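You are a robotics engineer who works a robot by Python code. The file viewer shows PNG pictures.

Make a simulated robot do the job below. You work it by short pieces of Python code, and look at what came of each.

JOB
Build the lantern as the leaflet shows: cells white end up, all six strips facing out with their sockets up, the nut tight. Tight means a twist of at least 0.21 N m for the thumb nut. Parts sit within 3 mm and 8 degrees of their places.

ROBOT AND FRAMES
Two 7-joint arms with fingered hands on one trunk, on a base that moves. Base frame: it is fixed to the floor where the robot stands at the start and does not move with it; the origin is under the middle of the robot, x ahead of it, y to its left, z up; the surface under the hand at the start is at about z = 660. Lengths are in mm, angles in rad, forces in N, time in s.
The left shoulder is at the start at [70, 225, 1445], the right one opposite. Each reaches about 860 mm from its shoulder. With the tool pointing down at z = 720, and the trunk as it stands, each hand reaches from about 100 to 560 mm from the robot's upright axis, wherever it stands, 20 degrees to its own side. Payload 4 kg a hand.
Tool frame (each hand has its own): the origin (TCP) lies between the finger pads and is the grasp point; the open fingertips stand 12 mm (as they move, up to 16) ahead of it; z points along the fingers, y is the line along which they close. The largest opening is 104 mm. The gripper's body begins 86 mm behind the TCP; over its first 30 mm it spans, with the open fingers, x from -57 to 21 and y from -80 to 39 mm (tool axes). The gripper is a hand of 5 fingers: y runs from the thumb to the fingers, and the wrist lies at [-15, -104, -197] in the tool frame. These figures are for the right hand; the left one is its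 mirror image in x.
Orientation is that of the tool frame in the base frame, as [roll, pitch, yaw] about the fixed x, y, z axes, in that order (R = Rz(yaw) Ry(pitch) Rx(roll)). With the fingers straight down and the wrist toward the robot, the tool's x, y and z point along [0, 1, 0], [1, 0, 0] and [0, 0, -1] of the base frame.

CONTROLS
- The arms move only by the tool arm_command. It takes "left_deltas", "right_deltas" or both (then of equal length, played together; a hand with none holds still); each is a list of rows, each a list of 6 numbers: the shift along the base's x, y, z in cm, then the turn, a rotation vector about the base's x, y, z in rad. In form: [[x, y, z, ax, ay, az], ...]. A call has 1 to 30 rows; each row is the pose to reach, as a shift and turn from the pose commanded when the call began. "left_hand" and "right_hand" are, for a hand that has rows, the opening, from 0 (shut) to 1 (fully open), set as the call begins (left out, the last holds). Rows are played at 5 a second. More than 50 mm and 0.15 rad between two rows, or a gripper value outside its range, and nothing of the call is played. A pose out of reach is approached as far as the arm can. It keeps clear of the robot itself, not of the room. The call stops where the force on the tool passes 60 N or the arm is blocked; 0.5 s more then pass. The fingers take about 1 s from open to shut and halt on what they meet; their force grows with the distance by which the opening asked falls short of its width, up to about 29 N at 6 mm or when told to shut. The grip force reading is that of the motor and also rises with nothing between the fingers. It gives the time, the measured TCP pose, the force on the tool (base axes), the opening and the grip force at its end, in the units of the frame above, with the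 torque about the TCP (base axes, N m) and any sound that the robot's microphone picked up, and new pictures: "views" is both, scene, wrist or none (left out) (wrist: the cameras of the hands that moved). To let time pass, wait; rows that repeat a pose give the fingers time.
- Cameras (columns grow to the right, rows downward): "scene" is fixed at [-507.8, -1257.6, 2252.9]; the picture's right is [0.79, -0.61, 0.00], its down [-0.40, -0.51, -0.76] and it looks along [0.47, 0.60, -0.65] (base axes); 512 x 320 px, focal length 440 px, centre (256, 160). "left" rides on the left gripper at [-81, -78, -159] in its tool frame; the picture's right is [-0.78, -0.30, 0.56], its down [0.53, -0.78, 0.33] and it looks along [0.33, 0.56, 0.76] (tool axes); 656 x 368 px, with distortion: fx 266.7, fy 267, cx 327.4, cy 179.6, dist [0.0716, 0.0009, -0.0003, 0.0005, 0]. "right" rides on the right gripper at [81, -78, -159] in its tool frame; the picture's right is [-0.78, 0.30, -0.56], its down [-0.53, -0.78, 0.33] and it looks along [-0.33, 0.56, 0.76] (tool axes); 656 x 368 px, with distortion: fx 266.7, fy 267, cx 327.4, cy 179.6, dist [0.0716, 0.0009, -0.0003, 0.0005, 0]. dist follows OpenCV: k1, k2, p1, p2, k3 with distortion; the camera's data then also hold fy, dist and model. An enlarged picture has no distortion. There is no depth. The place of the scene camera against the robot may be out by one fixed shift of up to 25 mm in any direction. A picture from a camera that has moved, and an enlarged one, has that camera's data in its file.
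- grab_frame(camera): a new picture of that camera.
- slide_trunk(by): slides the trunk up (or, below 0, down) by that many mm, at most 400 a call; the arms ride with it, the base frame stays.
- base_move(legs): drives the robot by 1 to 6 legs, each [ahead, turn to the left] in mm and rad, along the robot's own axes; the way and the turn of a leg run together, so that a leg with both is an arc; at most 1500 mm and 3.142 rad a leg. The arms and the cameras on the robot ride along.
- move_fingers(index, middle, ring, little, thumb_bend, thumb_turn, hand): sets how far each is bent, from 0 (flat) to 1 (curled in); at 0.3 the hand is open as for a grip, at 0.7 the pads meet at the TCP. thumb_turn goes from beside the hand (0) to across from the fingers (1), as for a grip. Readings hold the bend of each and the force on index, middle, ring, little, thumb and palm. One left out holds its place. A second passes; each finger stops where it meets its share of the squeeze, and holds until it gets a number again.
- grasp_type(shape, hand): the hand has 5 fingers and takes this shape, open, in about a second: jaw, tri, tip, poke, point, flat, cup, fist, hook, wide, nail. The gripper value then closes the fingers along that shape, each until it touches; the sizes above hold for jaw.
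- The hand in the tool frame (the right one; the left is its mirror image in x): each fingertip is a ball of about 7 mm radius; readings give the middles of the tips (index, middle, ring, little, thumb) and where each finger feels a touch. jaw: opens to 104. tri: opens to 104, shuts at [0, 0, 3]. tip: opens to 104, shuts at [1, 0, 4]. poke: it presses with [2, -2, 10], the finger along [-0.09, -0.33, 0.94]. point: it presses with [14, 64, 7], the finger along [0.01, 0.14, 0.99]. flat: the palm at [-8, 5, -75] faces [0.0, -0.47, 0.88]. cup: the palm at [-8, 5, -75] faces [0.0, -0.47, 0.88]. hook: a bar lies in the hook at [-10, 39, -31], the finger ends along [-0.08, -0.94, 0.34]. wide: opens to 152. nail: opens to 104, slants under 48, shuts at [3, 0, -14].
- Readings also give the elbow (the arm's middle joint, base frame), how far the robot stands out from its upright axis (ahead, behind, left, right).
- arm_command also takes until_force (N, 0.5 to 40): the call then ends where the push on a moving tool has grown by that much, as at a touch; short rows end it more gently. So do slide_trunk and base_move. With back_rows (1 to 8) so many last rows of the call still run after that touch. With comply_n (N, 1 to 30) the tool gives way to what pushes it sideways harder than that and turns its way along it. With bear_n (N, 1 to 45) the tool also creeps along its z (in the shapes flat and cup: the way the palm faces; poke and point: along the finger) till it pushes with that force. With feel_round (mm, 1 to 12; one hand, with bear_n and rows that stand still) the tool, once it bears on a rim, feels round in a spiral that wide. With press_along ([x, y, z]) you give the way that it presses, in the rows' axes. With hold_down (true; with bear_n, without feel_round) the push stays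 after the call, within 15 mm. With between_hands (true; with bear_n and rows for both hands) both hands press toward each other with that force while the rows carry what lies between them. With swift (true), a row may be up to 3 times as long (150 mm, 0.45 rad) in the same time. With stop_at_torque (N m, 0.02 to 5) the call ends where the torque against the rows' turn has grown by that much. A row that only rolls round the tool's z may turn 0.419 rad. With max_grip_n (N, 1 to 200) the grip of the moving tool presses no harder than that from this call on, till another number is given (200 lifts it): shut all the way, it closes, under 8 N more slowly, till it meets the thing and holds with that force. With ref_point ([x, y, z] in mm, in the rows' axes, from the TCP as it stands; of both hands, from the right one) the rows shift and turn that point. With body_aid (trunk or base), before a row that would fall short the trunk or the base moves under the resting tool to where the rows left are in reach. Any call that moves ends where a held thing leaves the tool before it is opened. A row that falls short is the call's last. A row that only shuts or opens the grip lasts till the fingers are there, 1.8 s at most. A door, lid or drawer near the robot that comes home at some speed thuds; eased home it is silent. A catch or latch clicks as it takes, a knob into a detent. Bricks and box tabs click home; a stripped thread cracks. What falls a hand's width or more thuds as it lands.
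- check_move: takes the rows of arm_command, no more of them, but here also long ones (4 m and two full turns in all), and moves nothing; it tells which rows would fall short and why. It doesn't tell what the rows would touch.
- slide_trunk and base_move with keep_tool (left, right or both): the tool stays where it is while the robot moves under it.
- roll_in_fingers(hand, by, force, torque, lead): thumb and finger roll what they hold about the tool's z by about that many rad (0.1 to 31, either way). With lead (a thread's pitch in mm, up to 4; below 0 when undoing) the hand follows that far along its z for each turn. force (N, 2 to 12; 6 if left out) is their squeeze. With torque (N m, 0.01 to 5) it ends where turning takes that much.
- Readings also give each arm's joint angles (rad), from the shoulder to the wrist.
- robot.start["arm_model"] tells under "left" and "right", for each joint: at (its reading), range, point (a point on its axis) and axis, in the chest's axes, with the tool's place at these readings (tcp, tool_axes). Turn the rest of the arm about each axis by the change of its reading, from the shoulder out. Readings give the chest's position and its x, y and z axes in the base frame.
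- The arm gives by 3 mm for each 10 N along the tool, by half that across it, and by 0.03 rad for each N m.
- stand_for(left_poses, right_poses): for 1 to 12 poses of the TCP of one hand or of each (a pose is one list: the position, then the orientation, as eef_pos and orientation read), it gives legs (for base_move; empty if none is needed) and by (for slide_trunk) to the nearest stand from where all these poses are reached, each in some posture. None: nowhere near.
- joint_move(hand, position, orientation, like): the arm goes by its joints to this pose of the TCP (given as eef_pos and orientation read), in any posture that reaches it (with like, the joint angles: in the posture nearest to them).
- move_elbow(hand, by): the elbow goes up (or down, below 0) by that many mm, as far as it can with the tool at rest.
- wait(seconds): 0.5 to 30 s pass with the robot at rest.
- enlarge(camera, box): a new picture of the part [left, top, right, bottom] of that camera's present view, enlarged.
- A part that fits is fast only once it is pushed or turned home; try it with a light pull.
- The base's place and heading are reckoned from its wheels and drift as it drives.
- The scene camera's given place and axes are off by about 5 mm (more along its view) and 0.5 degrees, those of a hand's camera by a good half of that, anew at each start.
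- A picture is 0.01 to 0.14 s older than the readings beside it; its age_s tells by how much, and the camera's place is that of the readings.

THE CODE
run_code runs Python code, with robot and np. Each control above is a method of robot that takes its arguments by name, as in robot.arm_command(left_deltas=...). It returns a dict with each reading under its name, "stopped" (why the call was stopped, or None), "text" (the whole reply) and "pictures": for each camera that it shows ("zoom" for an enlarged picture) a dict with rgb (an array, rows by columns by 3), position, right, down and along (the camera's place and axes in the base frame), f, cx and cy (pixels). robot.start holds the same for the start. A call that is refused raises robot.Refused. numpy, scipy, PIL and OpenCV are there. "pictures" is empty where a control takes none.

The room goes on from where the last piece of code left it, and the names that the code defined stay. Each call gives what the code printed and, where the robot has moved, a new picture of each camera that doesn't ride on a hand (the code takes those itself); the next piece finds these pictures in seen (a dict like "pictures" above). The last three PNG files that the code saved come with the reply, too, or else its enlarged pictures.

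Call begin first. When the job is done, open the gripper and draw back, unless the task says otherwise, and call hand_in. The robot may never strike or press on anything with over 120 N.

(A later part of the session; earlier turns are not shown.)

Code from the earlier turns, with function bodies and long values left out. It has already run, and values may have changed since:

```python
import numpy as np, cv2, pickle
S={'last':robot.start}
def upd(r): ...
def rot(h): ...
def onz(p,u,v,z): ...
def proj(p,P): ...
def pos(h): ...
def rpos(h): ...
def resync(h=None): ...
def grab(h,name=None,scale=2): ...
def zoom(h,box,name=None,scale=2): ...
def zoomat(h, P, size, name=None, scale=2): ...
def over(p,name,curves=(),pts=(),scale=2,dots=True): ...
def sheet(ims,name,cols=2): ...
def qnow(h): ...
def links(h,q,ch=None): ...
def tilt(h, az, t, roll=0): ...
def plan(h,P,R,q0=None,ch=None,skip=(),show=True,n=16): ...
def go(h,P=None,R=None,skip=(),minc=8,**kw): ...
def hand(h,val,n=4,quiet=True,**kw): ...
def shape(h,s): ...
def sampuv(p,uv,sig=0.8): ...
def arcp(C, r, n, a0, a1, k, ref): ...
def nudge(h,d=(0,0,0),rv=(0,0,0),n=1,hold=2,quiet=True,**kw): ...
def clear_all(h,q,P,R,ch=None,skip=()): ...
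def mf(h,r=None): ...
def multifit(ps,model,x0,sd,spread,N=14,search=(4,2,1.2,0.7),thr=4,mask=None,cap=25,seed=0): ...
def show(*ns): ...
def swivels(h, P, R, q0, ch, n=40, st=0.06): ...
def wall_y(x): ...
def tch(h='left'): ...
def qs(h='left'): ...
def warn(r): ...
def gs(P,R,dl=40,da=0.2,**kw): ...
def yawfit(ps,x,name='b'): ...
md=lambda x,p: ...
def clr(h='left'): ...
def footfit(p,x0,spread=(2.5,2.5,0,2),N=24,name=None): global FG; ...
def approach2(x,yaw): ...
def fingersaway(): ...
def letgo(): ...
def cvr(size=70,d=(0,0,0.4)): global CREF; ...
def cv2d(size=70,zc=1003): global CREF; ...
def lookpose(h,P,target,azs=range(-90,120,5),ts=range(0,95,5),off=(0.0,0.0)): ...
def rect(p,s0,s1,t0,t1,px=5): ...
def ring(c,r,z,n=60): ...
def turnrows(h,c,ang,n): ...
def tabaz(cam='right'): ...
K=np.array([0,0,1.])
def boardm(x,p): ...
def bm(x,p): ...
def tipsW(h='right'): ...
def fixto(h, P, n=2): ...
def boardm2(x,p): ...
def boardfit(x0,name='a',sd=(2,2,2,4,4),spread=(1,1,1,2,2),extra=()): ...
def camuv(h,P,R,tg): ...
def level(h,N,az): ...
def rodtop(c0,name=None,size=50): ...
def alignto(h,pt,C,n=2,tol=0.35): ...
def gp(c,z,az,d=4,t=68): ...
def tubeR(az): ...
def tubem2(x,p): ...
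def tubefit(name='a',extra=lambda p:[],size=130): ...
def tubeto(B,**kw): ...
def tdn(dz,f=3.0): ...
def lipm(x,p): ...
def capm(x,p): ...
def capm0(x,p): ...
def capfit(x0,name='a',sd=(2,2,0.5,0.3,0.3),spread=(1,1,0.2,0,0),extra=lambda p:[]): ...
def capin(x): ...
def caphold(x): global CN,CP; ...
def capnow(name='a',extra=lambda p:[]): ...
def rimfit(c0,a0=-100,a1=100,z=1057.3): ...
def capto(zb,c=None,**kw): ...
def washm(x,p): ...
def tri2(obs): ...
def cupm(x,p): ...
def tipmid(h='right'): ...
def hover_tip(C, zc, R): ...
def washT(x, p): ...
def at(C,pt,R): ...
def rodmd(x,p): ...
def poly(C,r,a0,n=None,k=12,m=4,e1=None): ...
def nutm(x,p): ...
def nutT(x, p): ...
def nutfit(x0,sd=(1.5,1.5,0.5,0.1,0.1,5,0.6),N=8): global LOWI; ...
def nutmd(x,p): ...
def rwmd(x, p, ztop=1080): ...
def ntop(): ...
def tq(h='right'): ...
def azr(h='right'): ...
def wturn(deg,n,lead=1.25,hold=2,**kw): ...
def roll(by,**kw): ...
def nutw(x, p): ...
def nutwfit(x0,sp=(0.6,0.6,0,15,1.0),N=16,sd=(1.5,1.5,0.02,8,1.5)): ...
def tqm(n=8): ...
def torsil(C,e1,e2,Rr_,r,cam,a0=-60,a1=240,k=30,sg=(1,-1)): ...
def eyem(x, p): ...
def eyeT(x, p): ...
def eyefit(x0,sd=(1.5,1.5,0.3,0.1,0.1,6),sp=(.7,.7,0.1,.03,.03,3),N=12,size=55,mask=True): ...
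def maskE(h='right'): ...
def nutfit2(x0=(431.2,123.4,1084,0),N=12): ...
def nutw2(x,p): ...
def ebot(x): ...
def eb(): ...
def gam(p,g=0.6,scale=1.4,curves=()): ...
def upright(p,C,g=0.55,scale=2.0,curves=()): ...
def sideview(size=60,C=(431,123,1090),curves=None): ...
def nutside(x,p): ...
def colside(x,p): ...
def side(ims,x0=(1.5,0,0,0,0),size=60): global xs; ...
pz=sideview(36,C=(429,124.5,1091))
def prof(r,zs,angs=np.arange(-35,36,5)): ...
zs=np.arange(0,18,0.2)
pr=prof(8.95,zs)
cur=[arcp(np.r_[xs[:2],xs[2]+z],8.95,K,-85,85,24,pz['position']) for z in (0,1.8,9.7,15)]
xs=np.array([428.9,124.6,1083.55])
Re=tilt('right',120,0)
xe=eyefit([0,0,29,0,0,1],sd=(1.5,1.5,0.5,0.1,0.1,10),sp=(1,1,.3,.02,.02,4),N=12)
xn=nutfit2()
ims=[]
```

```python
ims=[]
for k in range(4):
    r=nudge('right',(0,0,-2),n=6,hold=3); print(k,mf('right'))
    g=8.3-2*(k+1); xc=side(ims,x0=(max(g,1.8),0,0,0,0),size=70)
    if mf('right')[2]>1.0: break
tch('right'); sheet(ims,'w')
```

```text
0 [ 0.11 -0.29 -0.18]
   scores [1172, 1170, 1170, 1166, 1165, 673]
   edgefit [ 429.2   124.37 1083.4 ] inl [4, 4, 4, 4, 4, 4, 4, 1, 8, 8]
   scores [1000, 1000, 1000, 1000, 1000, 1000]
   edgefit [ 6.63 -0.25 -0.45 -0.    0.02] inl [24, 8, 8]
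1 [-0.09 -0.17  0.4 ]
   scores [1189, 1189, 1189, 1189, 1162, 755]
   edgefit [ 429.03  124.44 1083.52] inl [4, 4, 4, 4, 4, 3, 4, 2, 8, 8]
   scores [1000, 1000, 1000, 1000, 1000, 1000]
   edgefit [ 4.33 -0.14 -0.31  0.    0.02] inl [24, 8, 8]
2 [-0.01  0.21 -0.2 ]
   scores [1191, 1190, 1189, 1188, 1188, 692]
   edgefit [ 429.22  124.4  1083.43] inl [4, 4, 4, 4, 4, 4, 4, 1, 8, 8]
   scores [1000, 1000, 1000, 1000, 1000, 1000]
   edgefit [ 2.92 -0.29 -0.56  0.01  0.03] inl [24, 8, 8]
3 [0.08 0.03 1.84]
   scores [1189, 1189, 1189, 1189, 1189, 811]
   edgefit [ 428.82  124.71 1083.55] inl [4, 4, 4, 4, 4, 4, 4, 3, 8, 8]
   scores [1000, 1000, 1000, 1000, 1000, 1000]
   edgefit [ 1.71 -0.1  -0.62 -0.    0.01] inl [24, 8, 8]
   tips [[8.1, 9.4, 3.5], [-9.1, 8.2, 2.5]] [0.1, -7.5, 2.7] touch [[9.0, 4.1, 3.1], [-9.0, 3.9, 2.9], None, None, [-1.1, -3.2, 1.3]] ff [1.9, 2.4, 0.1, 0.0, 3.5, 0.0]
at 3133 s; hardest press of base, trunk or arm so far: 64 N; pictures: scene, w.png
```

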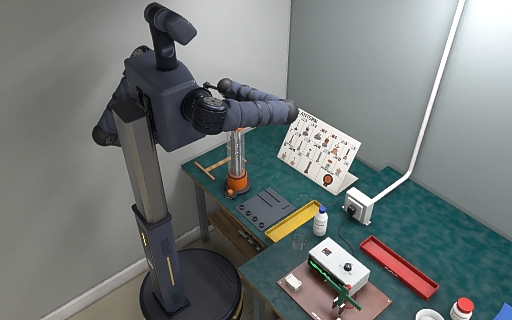

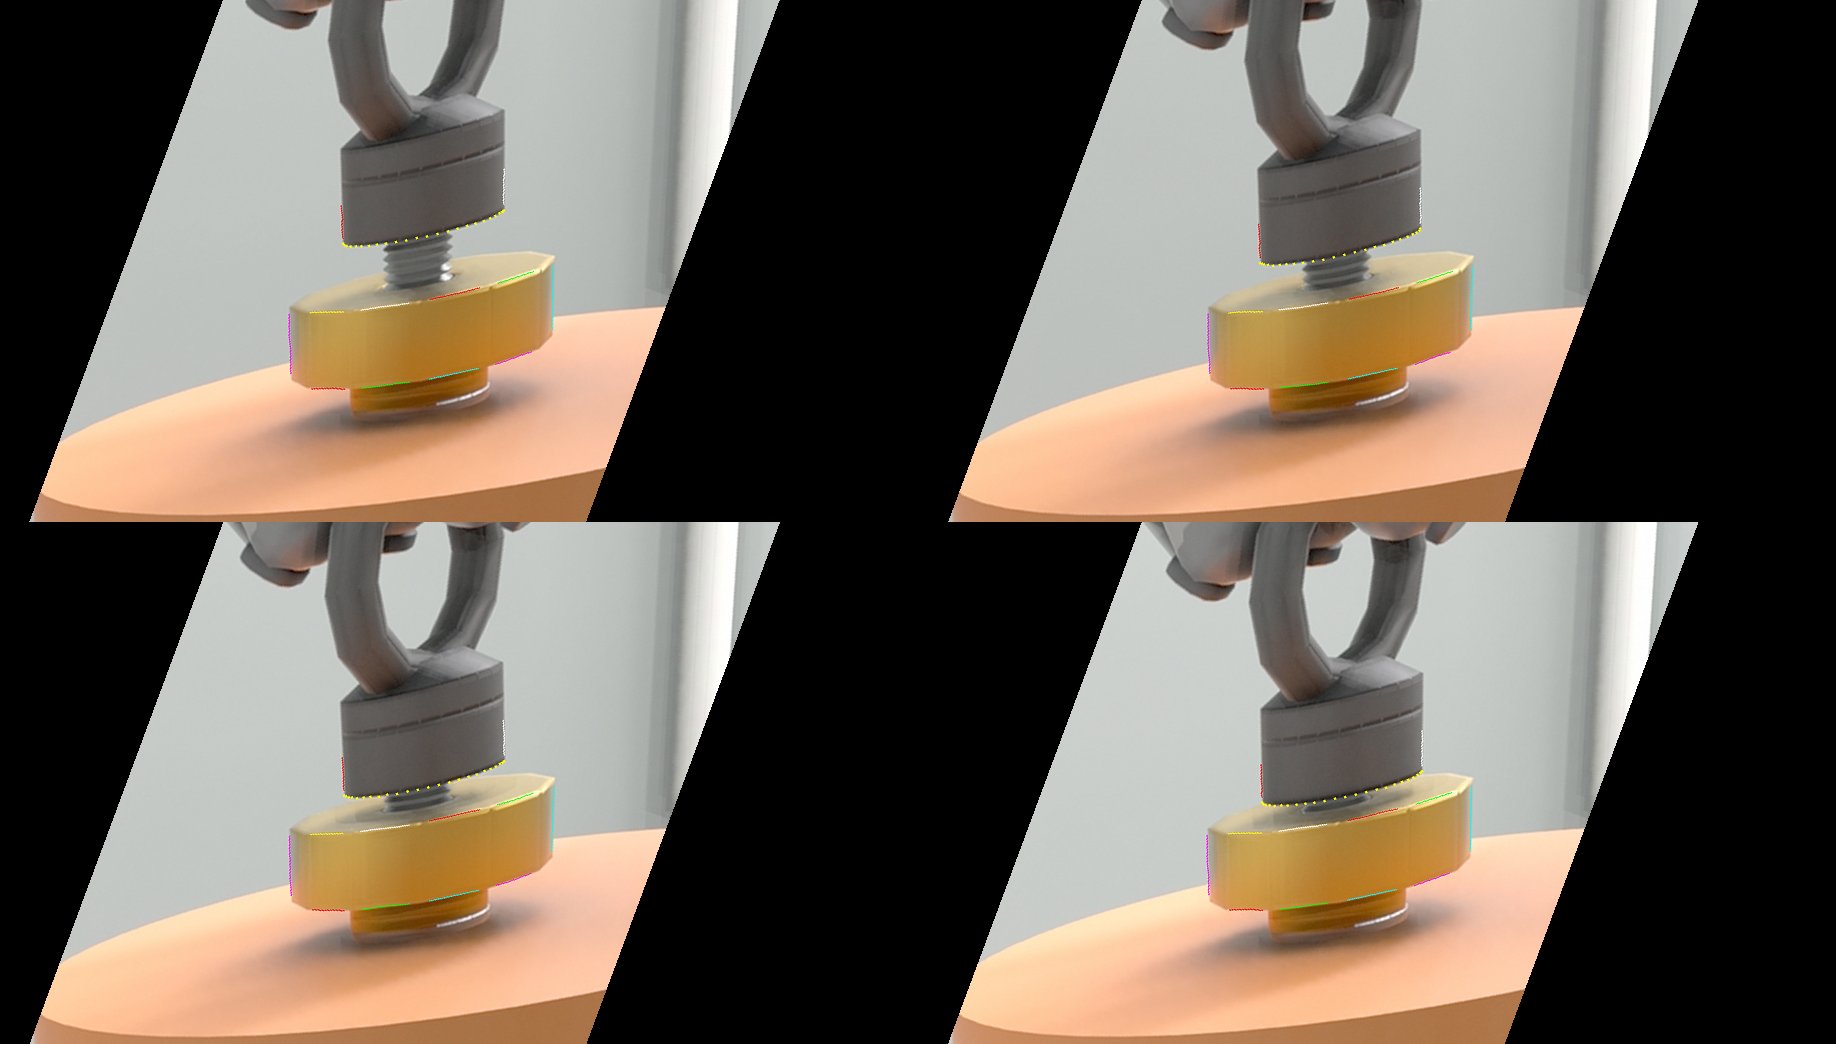

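```python
nudge('right',(0,0,0.3),n=1,hold=2)
r=hand('right',0,n=3,max_grip_n=2)
r=hand('right',0.1,n=5); r=hand('right',0.3,n=5); tch('right')
r=nudge('right',(0,0,25),n=6,hold=3,quiet=False,until_force=2)
ims=[]; xc=side(ims,size=70)
zc=pos('right')[2]-1099.0
xe=eyefit([0,0.5,zc,0,0,0],sd=(1.5,1.5,0.5,0.1,0.1,10),sp=(1,1,.3,.02,.02,4),N=14); print('ring az',azr()-xe[5],'tilt',xe[3:5])
go('right',[470,60,1200],tilt('right',130,0),skip=('rod',),hold=3)
p=grab('right'); pb=zoomat('right',[400,108,690],240)
ims+= [over(p,None,scale=1.4),gam(pb,0.7)]; sheet(ims,'w')
```

```text
tips [[9.1, 22.9, 3.5], [-7.7, 22.9, 4.3]] [-0.3, -24.4, 3.5] touch None ff [0.1, 0.1, 0.0, 0.1, 0.1, 0.0]
right pos [ 430.6  122.8 1148.7] rpy [180.   -0.2 119.9] F [0.1, 0.2, 0.3] T [-0.02, -0.02, -0.01] gap 30.9 ff [0.0, 0.0, 0.0, 0.0, 0.0, 0.0]
   scores [1188, 1188, 1188, 1187, 1187, 806]
   edgefit [ 428.84  124.57 1083.59] inl [4, 4, 4, 4, 4, 4, 4, 3, 8, 8]
   scores [1000, 1000, 1000, 1000, 1000, 1000]
   edgefit [ 1.74 -0.18 -0.61 -0.    0.  ] inl [24, 8, 8]
   scores [1821, 1814, 1803, 1783, 1739, 1351]
   edgefit [-0.14 -0.71 49.4   0.05 -0.01 -0.98] inl [20, 20, 11, 15, 8, 2]
ring az 120.84720660385481 tilt [ 0.05 -0.01]
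right pos [ 466.9   58.7 1202. ] rpy [179.7   0.  129.8] F [0.2, -0.1, 0.1] T [-0.04, -0.06, 0.0] gap 30.9 ff [0.0, 0.0, 0.1, 0.0, 0.0, 0.0]
    elbow [405.2, -329.7, 1394.5] pred [ 406. -329. 1393.] q [ 1.41  0.38 -1.56  2.04  0.86 -1.24  1.05] {}
at 3141 s; hardest press of base, trunk or arm so far: 64 N; pictures: scene, w.png
```

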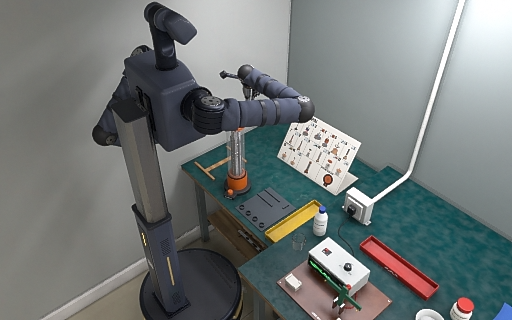

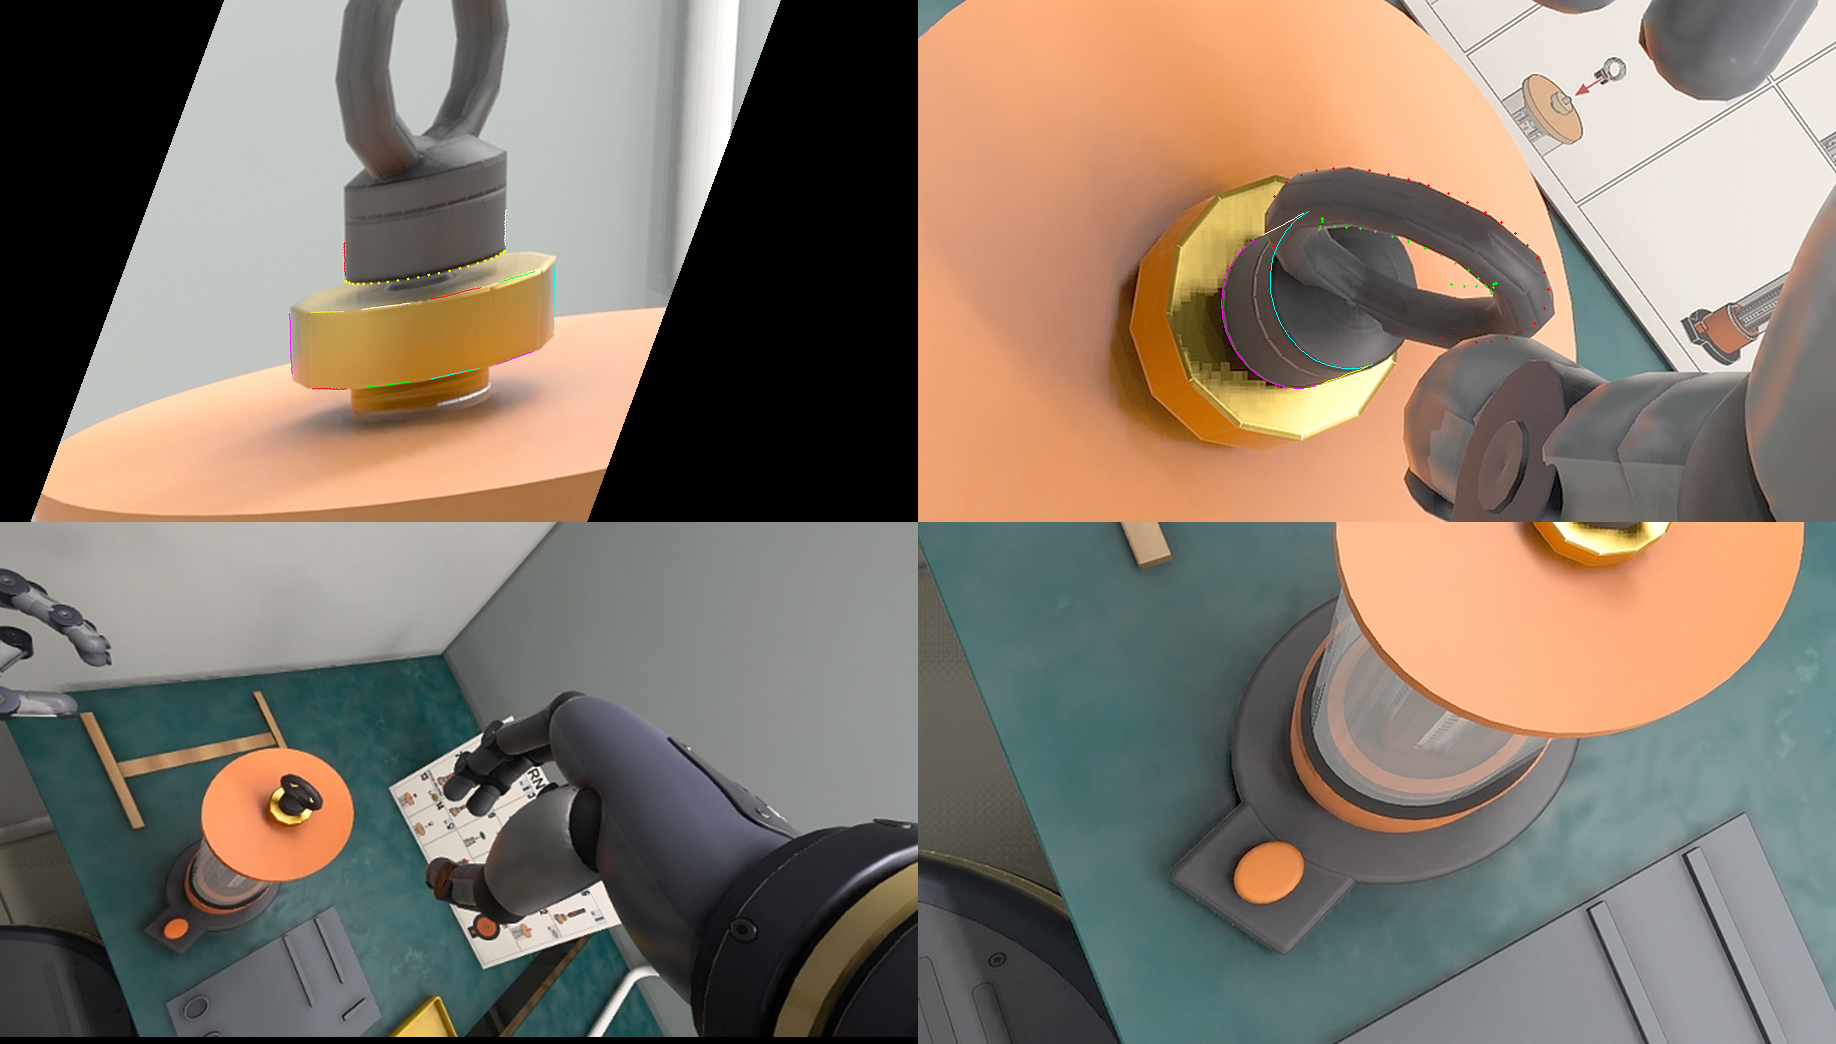

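```python
a=onz(pb,180.7,253.6,683); b=onz(pb,258.6,306.4,683); print('tab edge az',np.degrees(np.arctan2(*(a-b)[[1,0]])), 'mid',(a+b)/2)
go('right',[430,-120,1190],tilt('right',130,0))
go('right',[400,-200,1050],tilt('right',110,10))
ims=[]
for C,s in (([430,124,1060],130),([430,124,1000],130)):
    try: ims.append(upright(zoomat('left',np.array(C,float),s),C,g=0.8,scale=1.4))
    except Exception as e: print(e)
for z,s in ((1060,190),(900,230),(730,190)):
    ims.append(gam(zoomat('scene',[431-4,123-23,z],s),0.8,1.63))
sheet(ims,'w')
```

```text
tab edge az 118.23227831399944 mid [342.35  77.32 683.  ]
right pos [ 428.5 -119.6 1190.4] rpy [-179.7   -0.1  130.1] F [0.7, 0.6, -0.1] T [0.01, -0.05, -0.01] gap 30.9 ff [0.0, 0.1, 0.0, 0.0, 0.1, 0.0]
    elbow [281.2, -496.3, 1407.4] pred [ 280. -498. 1406.] q [ 1.38  1.02 -1.59  2.4   0.92 -1.04  0.81] {}
right pos [ 400.  -200.7 1050.2] rpy [-179.9   -9.9  110.1] F [-0.2, -0.1, -0.1] T [-0.01, 0.0, 0.02] gap 30.9 ff [0.0, 0.0, 0.0, 0.0, 0.0, 0.0]
    elbow [192.4, -537.7, 1369.9] pred [ 192. -535. 1370.] q [ 0.95  1.26 -1.69  2.28  0.36 -0.68  1.22] {}
at 3144 s; hardest press of base, trunk or arm so far: 64 N; pictures: scene, w.png
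```

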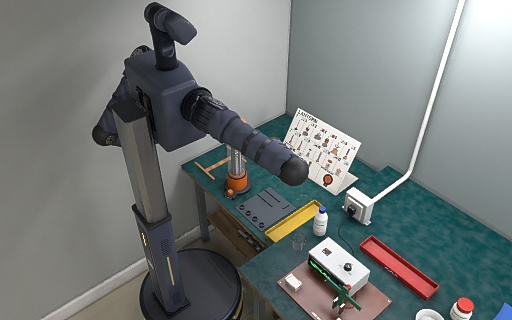

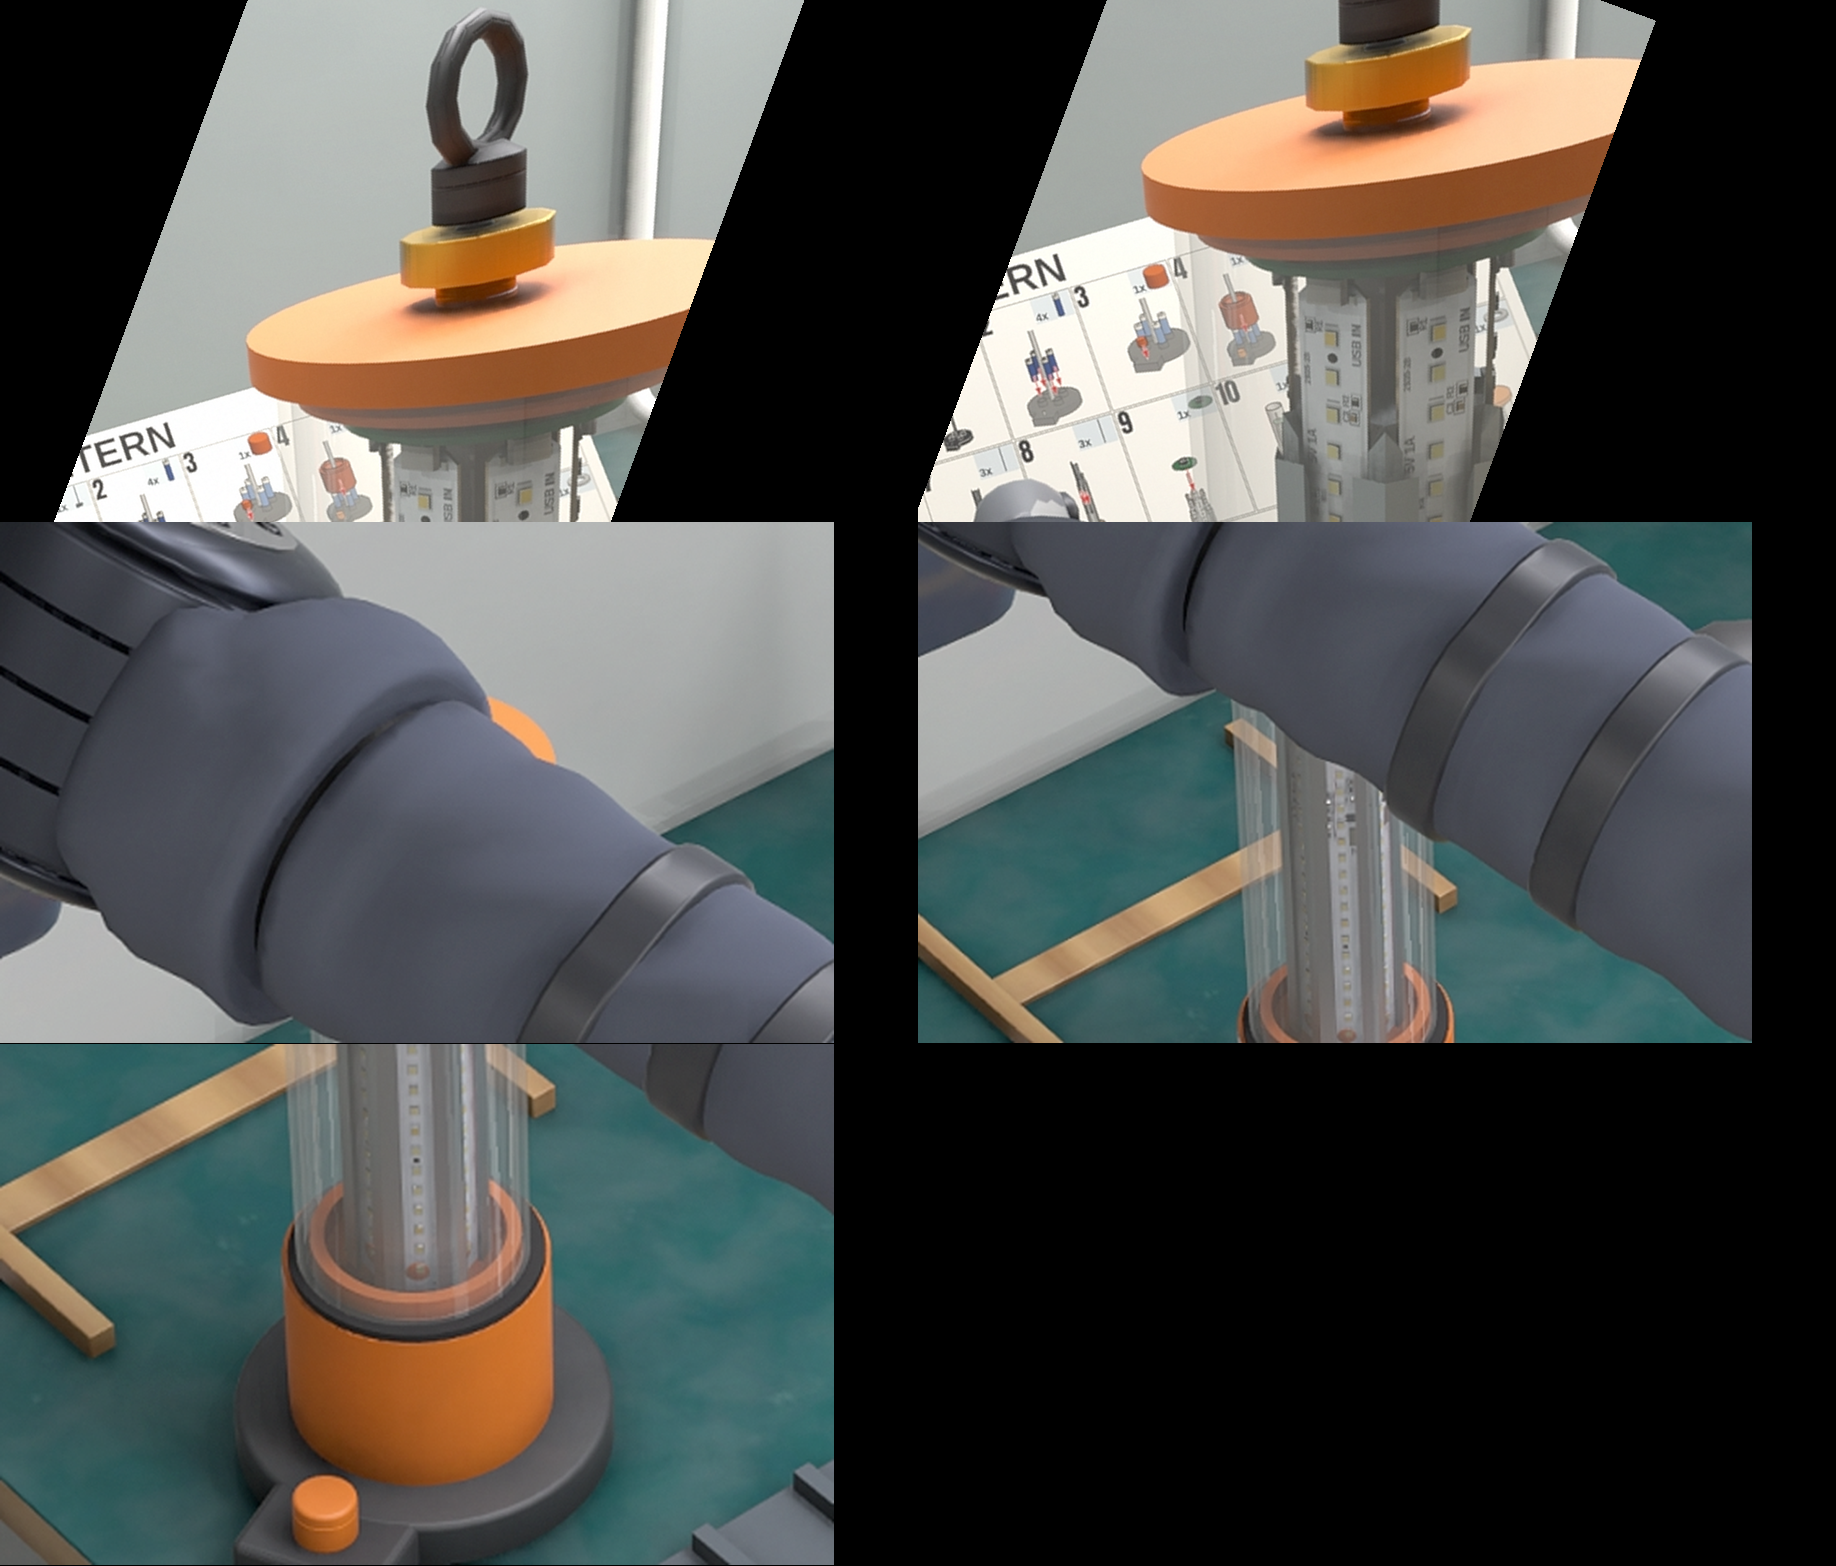

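```python
q,out,err=plan('left',[285,275,1000],tilt('left',-15,75))
q,out,err=plan('right',[330,-230,930],tilt('right',100,10))
gs([285,275,1000],tilt('left',-15,75))
go('right',[330,-230,930],tilt('right',100,10))
hand('left',1.0,n=6,max_grip_n=200); hand('right',1.0,n=6,max_grip_n=200)
r=upd(robot.wait(seconds=3)); warn(r)
for h in ('left','right'): print(h,rpos(h),mf(h),r[h+'_finger_gap'],{k:round(v) for k,v in clear_all(h,qnow(h),pos(h),rot(h)).items() if v<160})
ims=[]
for C,s in (([427,100,900],520),([427,100,1070],190),([470,-200,700],620)):
    ims.append(gam(zoomat('scene',C,s),0.85,1.7))
ims.append(over(grab('right'),None,scale=1.33)); sheet(ims,'w'); print(r['text'][-160:])
```

```text
plan left [ 285  275 1000] q [-0.92 -0.36  0.3   1.89 -0.15  0.44  1.56] elb [-138.  114. 1239.] err 0.000 marg 0.05 {}
plan right [ 330 -230  930] q [ 0.48  1.19 -1.65  2.08 -0.36 -0.68  1.79] elb [ 160. -526. 1317.] err 0.000 marg 0.24 {}
STOPPED stopped in row 1 (left hand): the arm was blocked (forearm on something outside); the commanded pose is now the measured one
   !! the left forearm leant on something, up to 31 N
Traceback (most recent call last):
  File "code678", line 3, in <module>
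    gs([285,275,1000],tilt('left',-15,75))
    ~~^^^^^^^^^^^^^^^^^^^^^^^^^^^^^^^^^^^^
  File "code420", line 2, in gs
    steps(interp(pos('left'),rot('left'),np.array(P,float),R,dl,da),n=2,show_=False,**kw); qs()
    ~~~~~^^^^^^^^^^^^^^^^^^^^^^^^^^^^^^^^^^^^^^^^^^^^^^^^^^^^^^^^^^^^^^^^^^^^^^^^^^^^^^^^
  File "code407", line 6, in steps
    r=cmd('left',rows,quiet=True,**kw); warn(r)
                                        ~~~~^^^
  File "code396", line 6, in warn
    if bad or 'blocked' in str(r.get('stopped')): raise RuntimeError('CONTACT: '+str(r.get('stopped')))
                                                  ^^^^^^^^^^^^^^^^^^^^^^^^^^^^^^^^^^^^^^^^^^^^^^^^^^^^^
RuntimeError: CONTACT: stopped in row 1 (left hand): the arm was blocked (forearm on something outside); the commanded pose is now the measured one
at 3147 s; hardest press of base, trunk or arm so far: 64 N; pictures: scene
```

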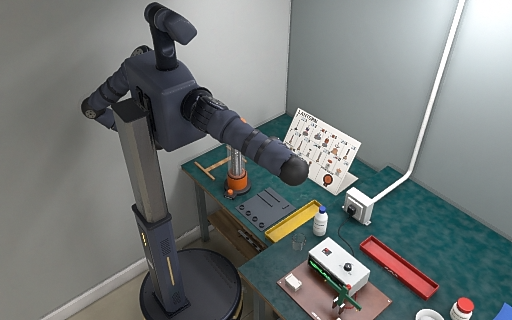

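```python
qs('left'); r=S['last']; print(rpos('left'),rot('left')[:,2],r['stands out'],[wall_y(np.array([x])) for x in (-200,-100,0,200)])
print([l for l in r['text'].split('\n') if 'lean' in l or 'press' in l or 'back' in l])
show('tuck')
sheet([gam(zoom('scene',[60,30,260,155]),0.85,1.7)],'w',cols=1)
```

```text
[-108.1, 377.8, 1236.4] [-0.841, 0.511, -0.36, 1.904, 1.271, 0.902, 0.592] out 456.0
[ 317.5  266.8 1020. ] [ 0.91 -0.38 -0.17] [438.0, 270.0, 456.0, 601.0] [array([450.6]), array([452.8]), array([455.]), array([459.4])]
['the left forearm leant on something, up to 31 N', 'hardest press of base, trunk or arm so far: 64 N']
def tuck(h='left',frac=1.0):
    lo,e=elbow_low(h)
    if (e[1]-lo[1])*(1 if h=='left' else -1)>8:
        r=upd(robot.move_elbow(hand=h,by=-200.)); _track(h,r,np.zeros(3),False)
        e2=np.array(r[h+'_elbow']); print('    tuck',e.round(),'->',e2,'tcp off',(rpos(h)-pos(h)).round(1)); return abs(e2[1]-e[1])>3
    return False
at 3147 s; hardest press of base, trunk or arm so far: 64 N; pictures: w.png
```

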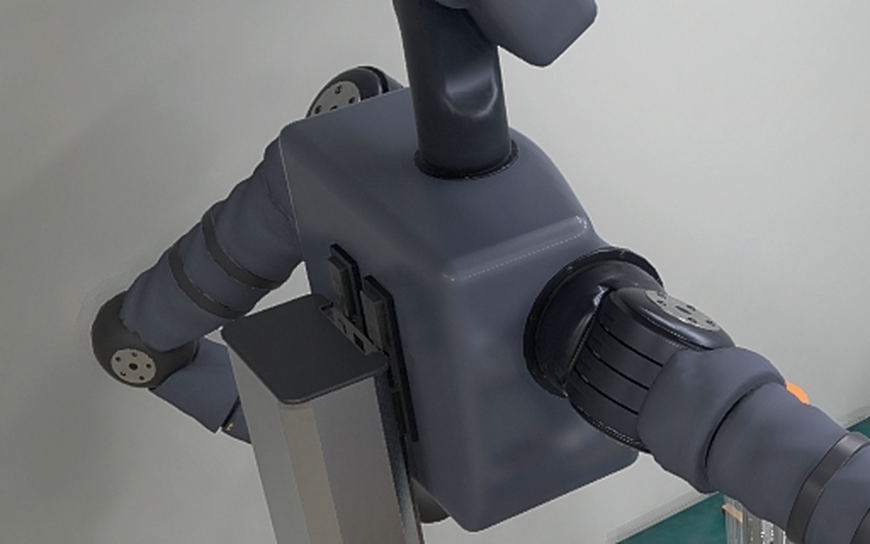

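```python
sw=swivels('left',pos('left'),rot('left'),qnow('left'),None)
for q in sw[::4]: print(links('left',q)[1].round(),q.round(2))
r=upd(robot.move_elbow(hand='left',by=-18.)); resync('left'); qs('left'); print(r['stopped'],[l for l in r['text'].split('\n') if 'lean' in l], rpos('left'))
```

```text
[ 152.  478. 1239.] [ 0.28  0.94 -1.95  1.9   1.96  1.87  0.64]
[ 127.  482. 1239.] [ 0.15  0.96 -1.78  1.9   1.9   1.79  0.61]
[ 103.  484. 1239.] [ 0.02  0.97 -1.61  1.9   1.84  1.71  0.58]
[  79.  483. 1240.] [-0.12  0.96 -1.43  1.9   1.78  1.63  0.56]
[  54.  480. 1240.] [-0.25  0.95 -1.26  1.9   1.73  1.55  0.55]
[  28.  474. 1240.] [-0.38  0.91 -1.09  1.9   1.67  1.46  0.53]
[   2.  465. 1239.] [-0.5   0.87 -0.93  1.9   1.61  1.37  0.53]
[ -26.  451. 1239.] [-0.61  0.8  -0.77  1.9   1.54  1.26  0.53]
[ -55.  432. 1238.] [-0.71  0.72 -0.62  1.9   1.46  1.15  0.54]
[ -82.  408. 1237.] [-0.79  0.62 -0.48  1.9   1.37  1.03  0.56]
[-105.  380. 1235.] [-0.84  0.51 -0.36  1.9   1.27  0.91  0.59]
[-125.  348. 1234.] [-0.88  0.4  -0.25  1.9   1.15  0.79  0.65]
[-138.  316. 1232.] [-0.91  0.29 -0.16  1.9   1.01  0.69  0.74]
[-146.  286. 1230.] [-0.92  0.19 -0.08  1.9   0.86  0.6   0.84]
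[-150.  259. 1229.] [-0.92  0.11 -0.01  1.9   0.7   0.54  0.96]
[-151.  235. 1227.] [-0.92  0.03  0.05  1.9   0.53  0.49  1.09]
[-150.  214. 1226.] [-0.92 -0.04  0.1   1.9   0.36  0.46  1.23]
[-148.  195. 1225.] [-0.91 -0.1   0.15  1.9   0.18  0.44  1.38]
[-144.  177. 1224.] [-0.9  -0.16  0.2   1.9   0.01  0.44  1.53]
[-139.  159. 1223.] [-0.88 -0.21  0.25  1.9  -0.17  0.44  1.67]
[-132.  141. 1222.] [-0.87 -0.27  0.3   1.9  -0.34  0.46  1.82]
     [-134.7, 323.9, 1232.5] [-0.901, 0.319, -0.18, 1.901, 1.047, 0.71, 0.714] out 392.0
None [] [ 316.7  266.8 1019.9]
at 3148 s; hardest press of base, trunk or arm so far: 64 N; pictures: scene
```

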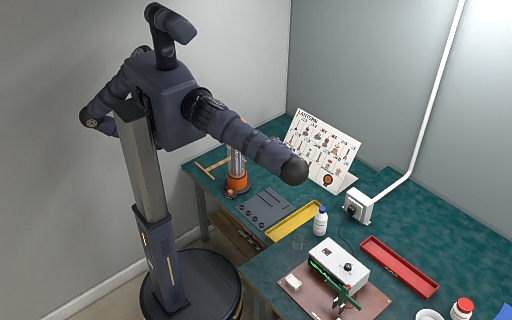

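```python
r=shape('left','jaw'); warn(r); qs('left')
r=go('right',[350,-220,930],tilt('right',100,10)); warn(r); qs('left')
r=shape('right','jaw'); warn(r)
r=upd(robot.wait(seconds=3)); warn(r)
for h in ('left','right'): print(h,rpos(h),mf(h),r[h+'_finger_gap'],{k:round(v) for k,v in clear_all(h,qnow(h),pos(h),rot(h)).items() if v<160})
ims=[]
for C,s in (([427,100,900],520),([427,100,1070],190),([470,-200,700],620)):
    ims.append(gam(zoomat('scene',C,s),0.85,1.7))
try: ims.append(upright(zoomat('left',np.array([430,124,1075.]),130),[430,124,1075.],g=0.8,scale=1.33))
except Exception as e: ims.append(over(grab('right'),None,scale=1.33))
sheet(ims,'w'); print(r['stands out'],r['text'][-90:])
```

```text
[-134.7, 323.9, 1232.5] [-0.899, 0.321, -0.182, 1.901, 1.049, 0.712, 0.714] out 392.0
right pos [ 349.9 -219.7  929.6] rpy [-179.9  -10.1  100.2] F [0.5, -0.1, 0.4] T [0.05, -0.05, 0.03] gap 30.9 ff [0.0, 0.0, 0.0, 0.0, 0.0, 0.0]
    elbow [167.1, -518.4, 1308.8] pred [ 171. -519. 1308.] q [ 0.52  1.15 -1.63  2.06 -0.26 -0.68  1.72] {}
     [-139.7, 323.5, 1229.4] [-0.902, 0.321, -0.18, 1.904, 1.051, 0.71, 0.712] out 392.0
left [ 316.9  265.8 1021.3] [-0.21  0.14 -0.05] 96.2 {'rod': 144, 'tube': 107, 'core': 124, 'strips': 125, 'board': 122, 'cap': 101, 'wall': 59}
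right [ 349.9 -219.8  929.5] [-0.19  0.   -0.04] 96.6 {'bottle': 142, 'glass': 157}
[404.0, 270.0, 392.0, 586.0] 01], [0.0, -0.0001, 1.0]]
hardest press of base, trunk or arm so far: 64 N
stops so far: 7
at 3155 s; hardest press of base, trunk or arm so far: 64 N; pictures: scene, w.png
```

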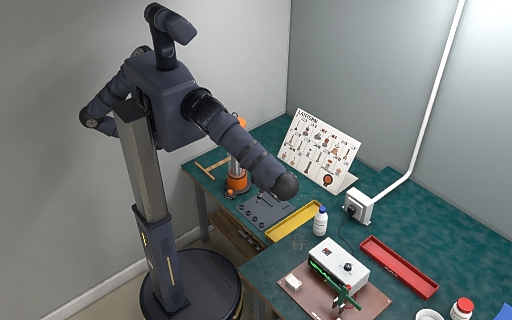

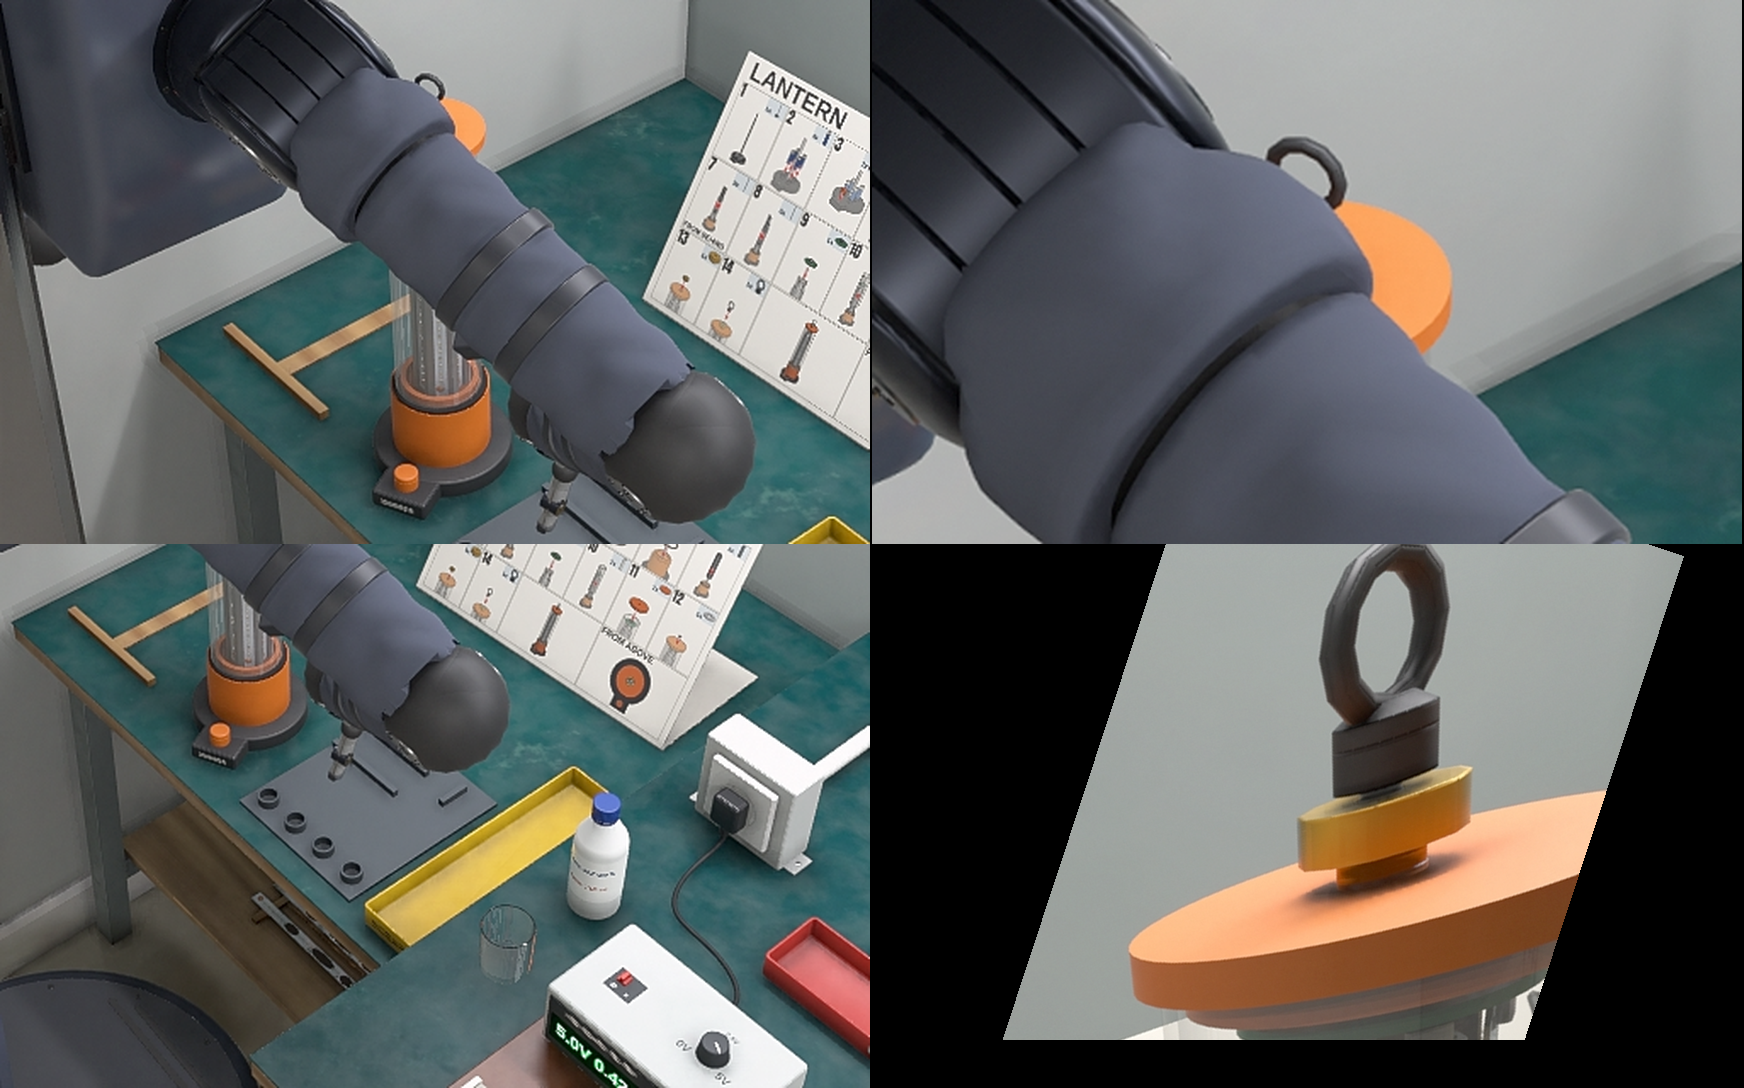

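Request:
hand_in()

```text
Handed in.
```

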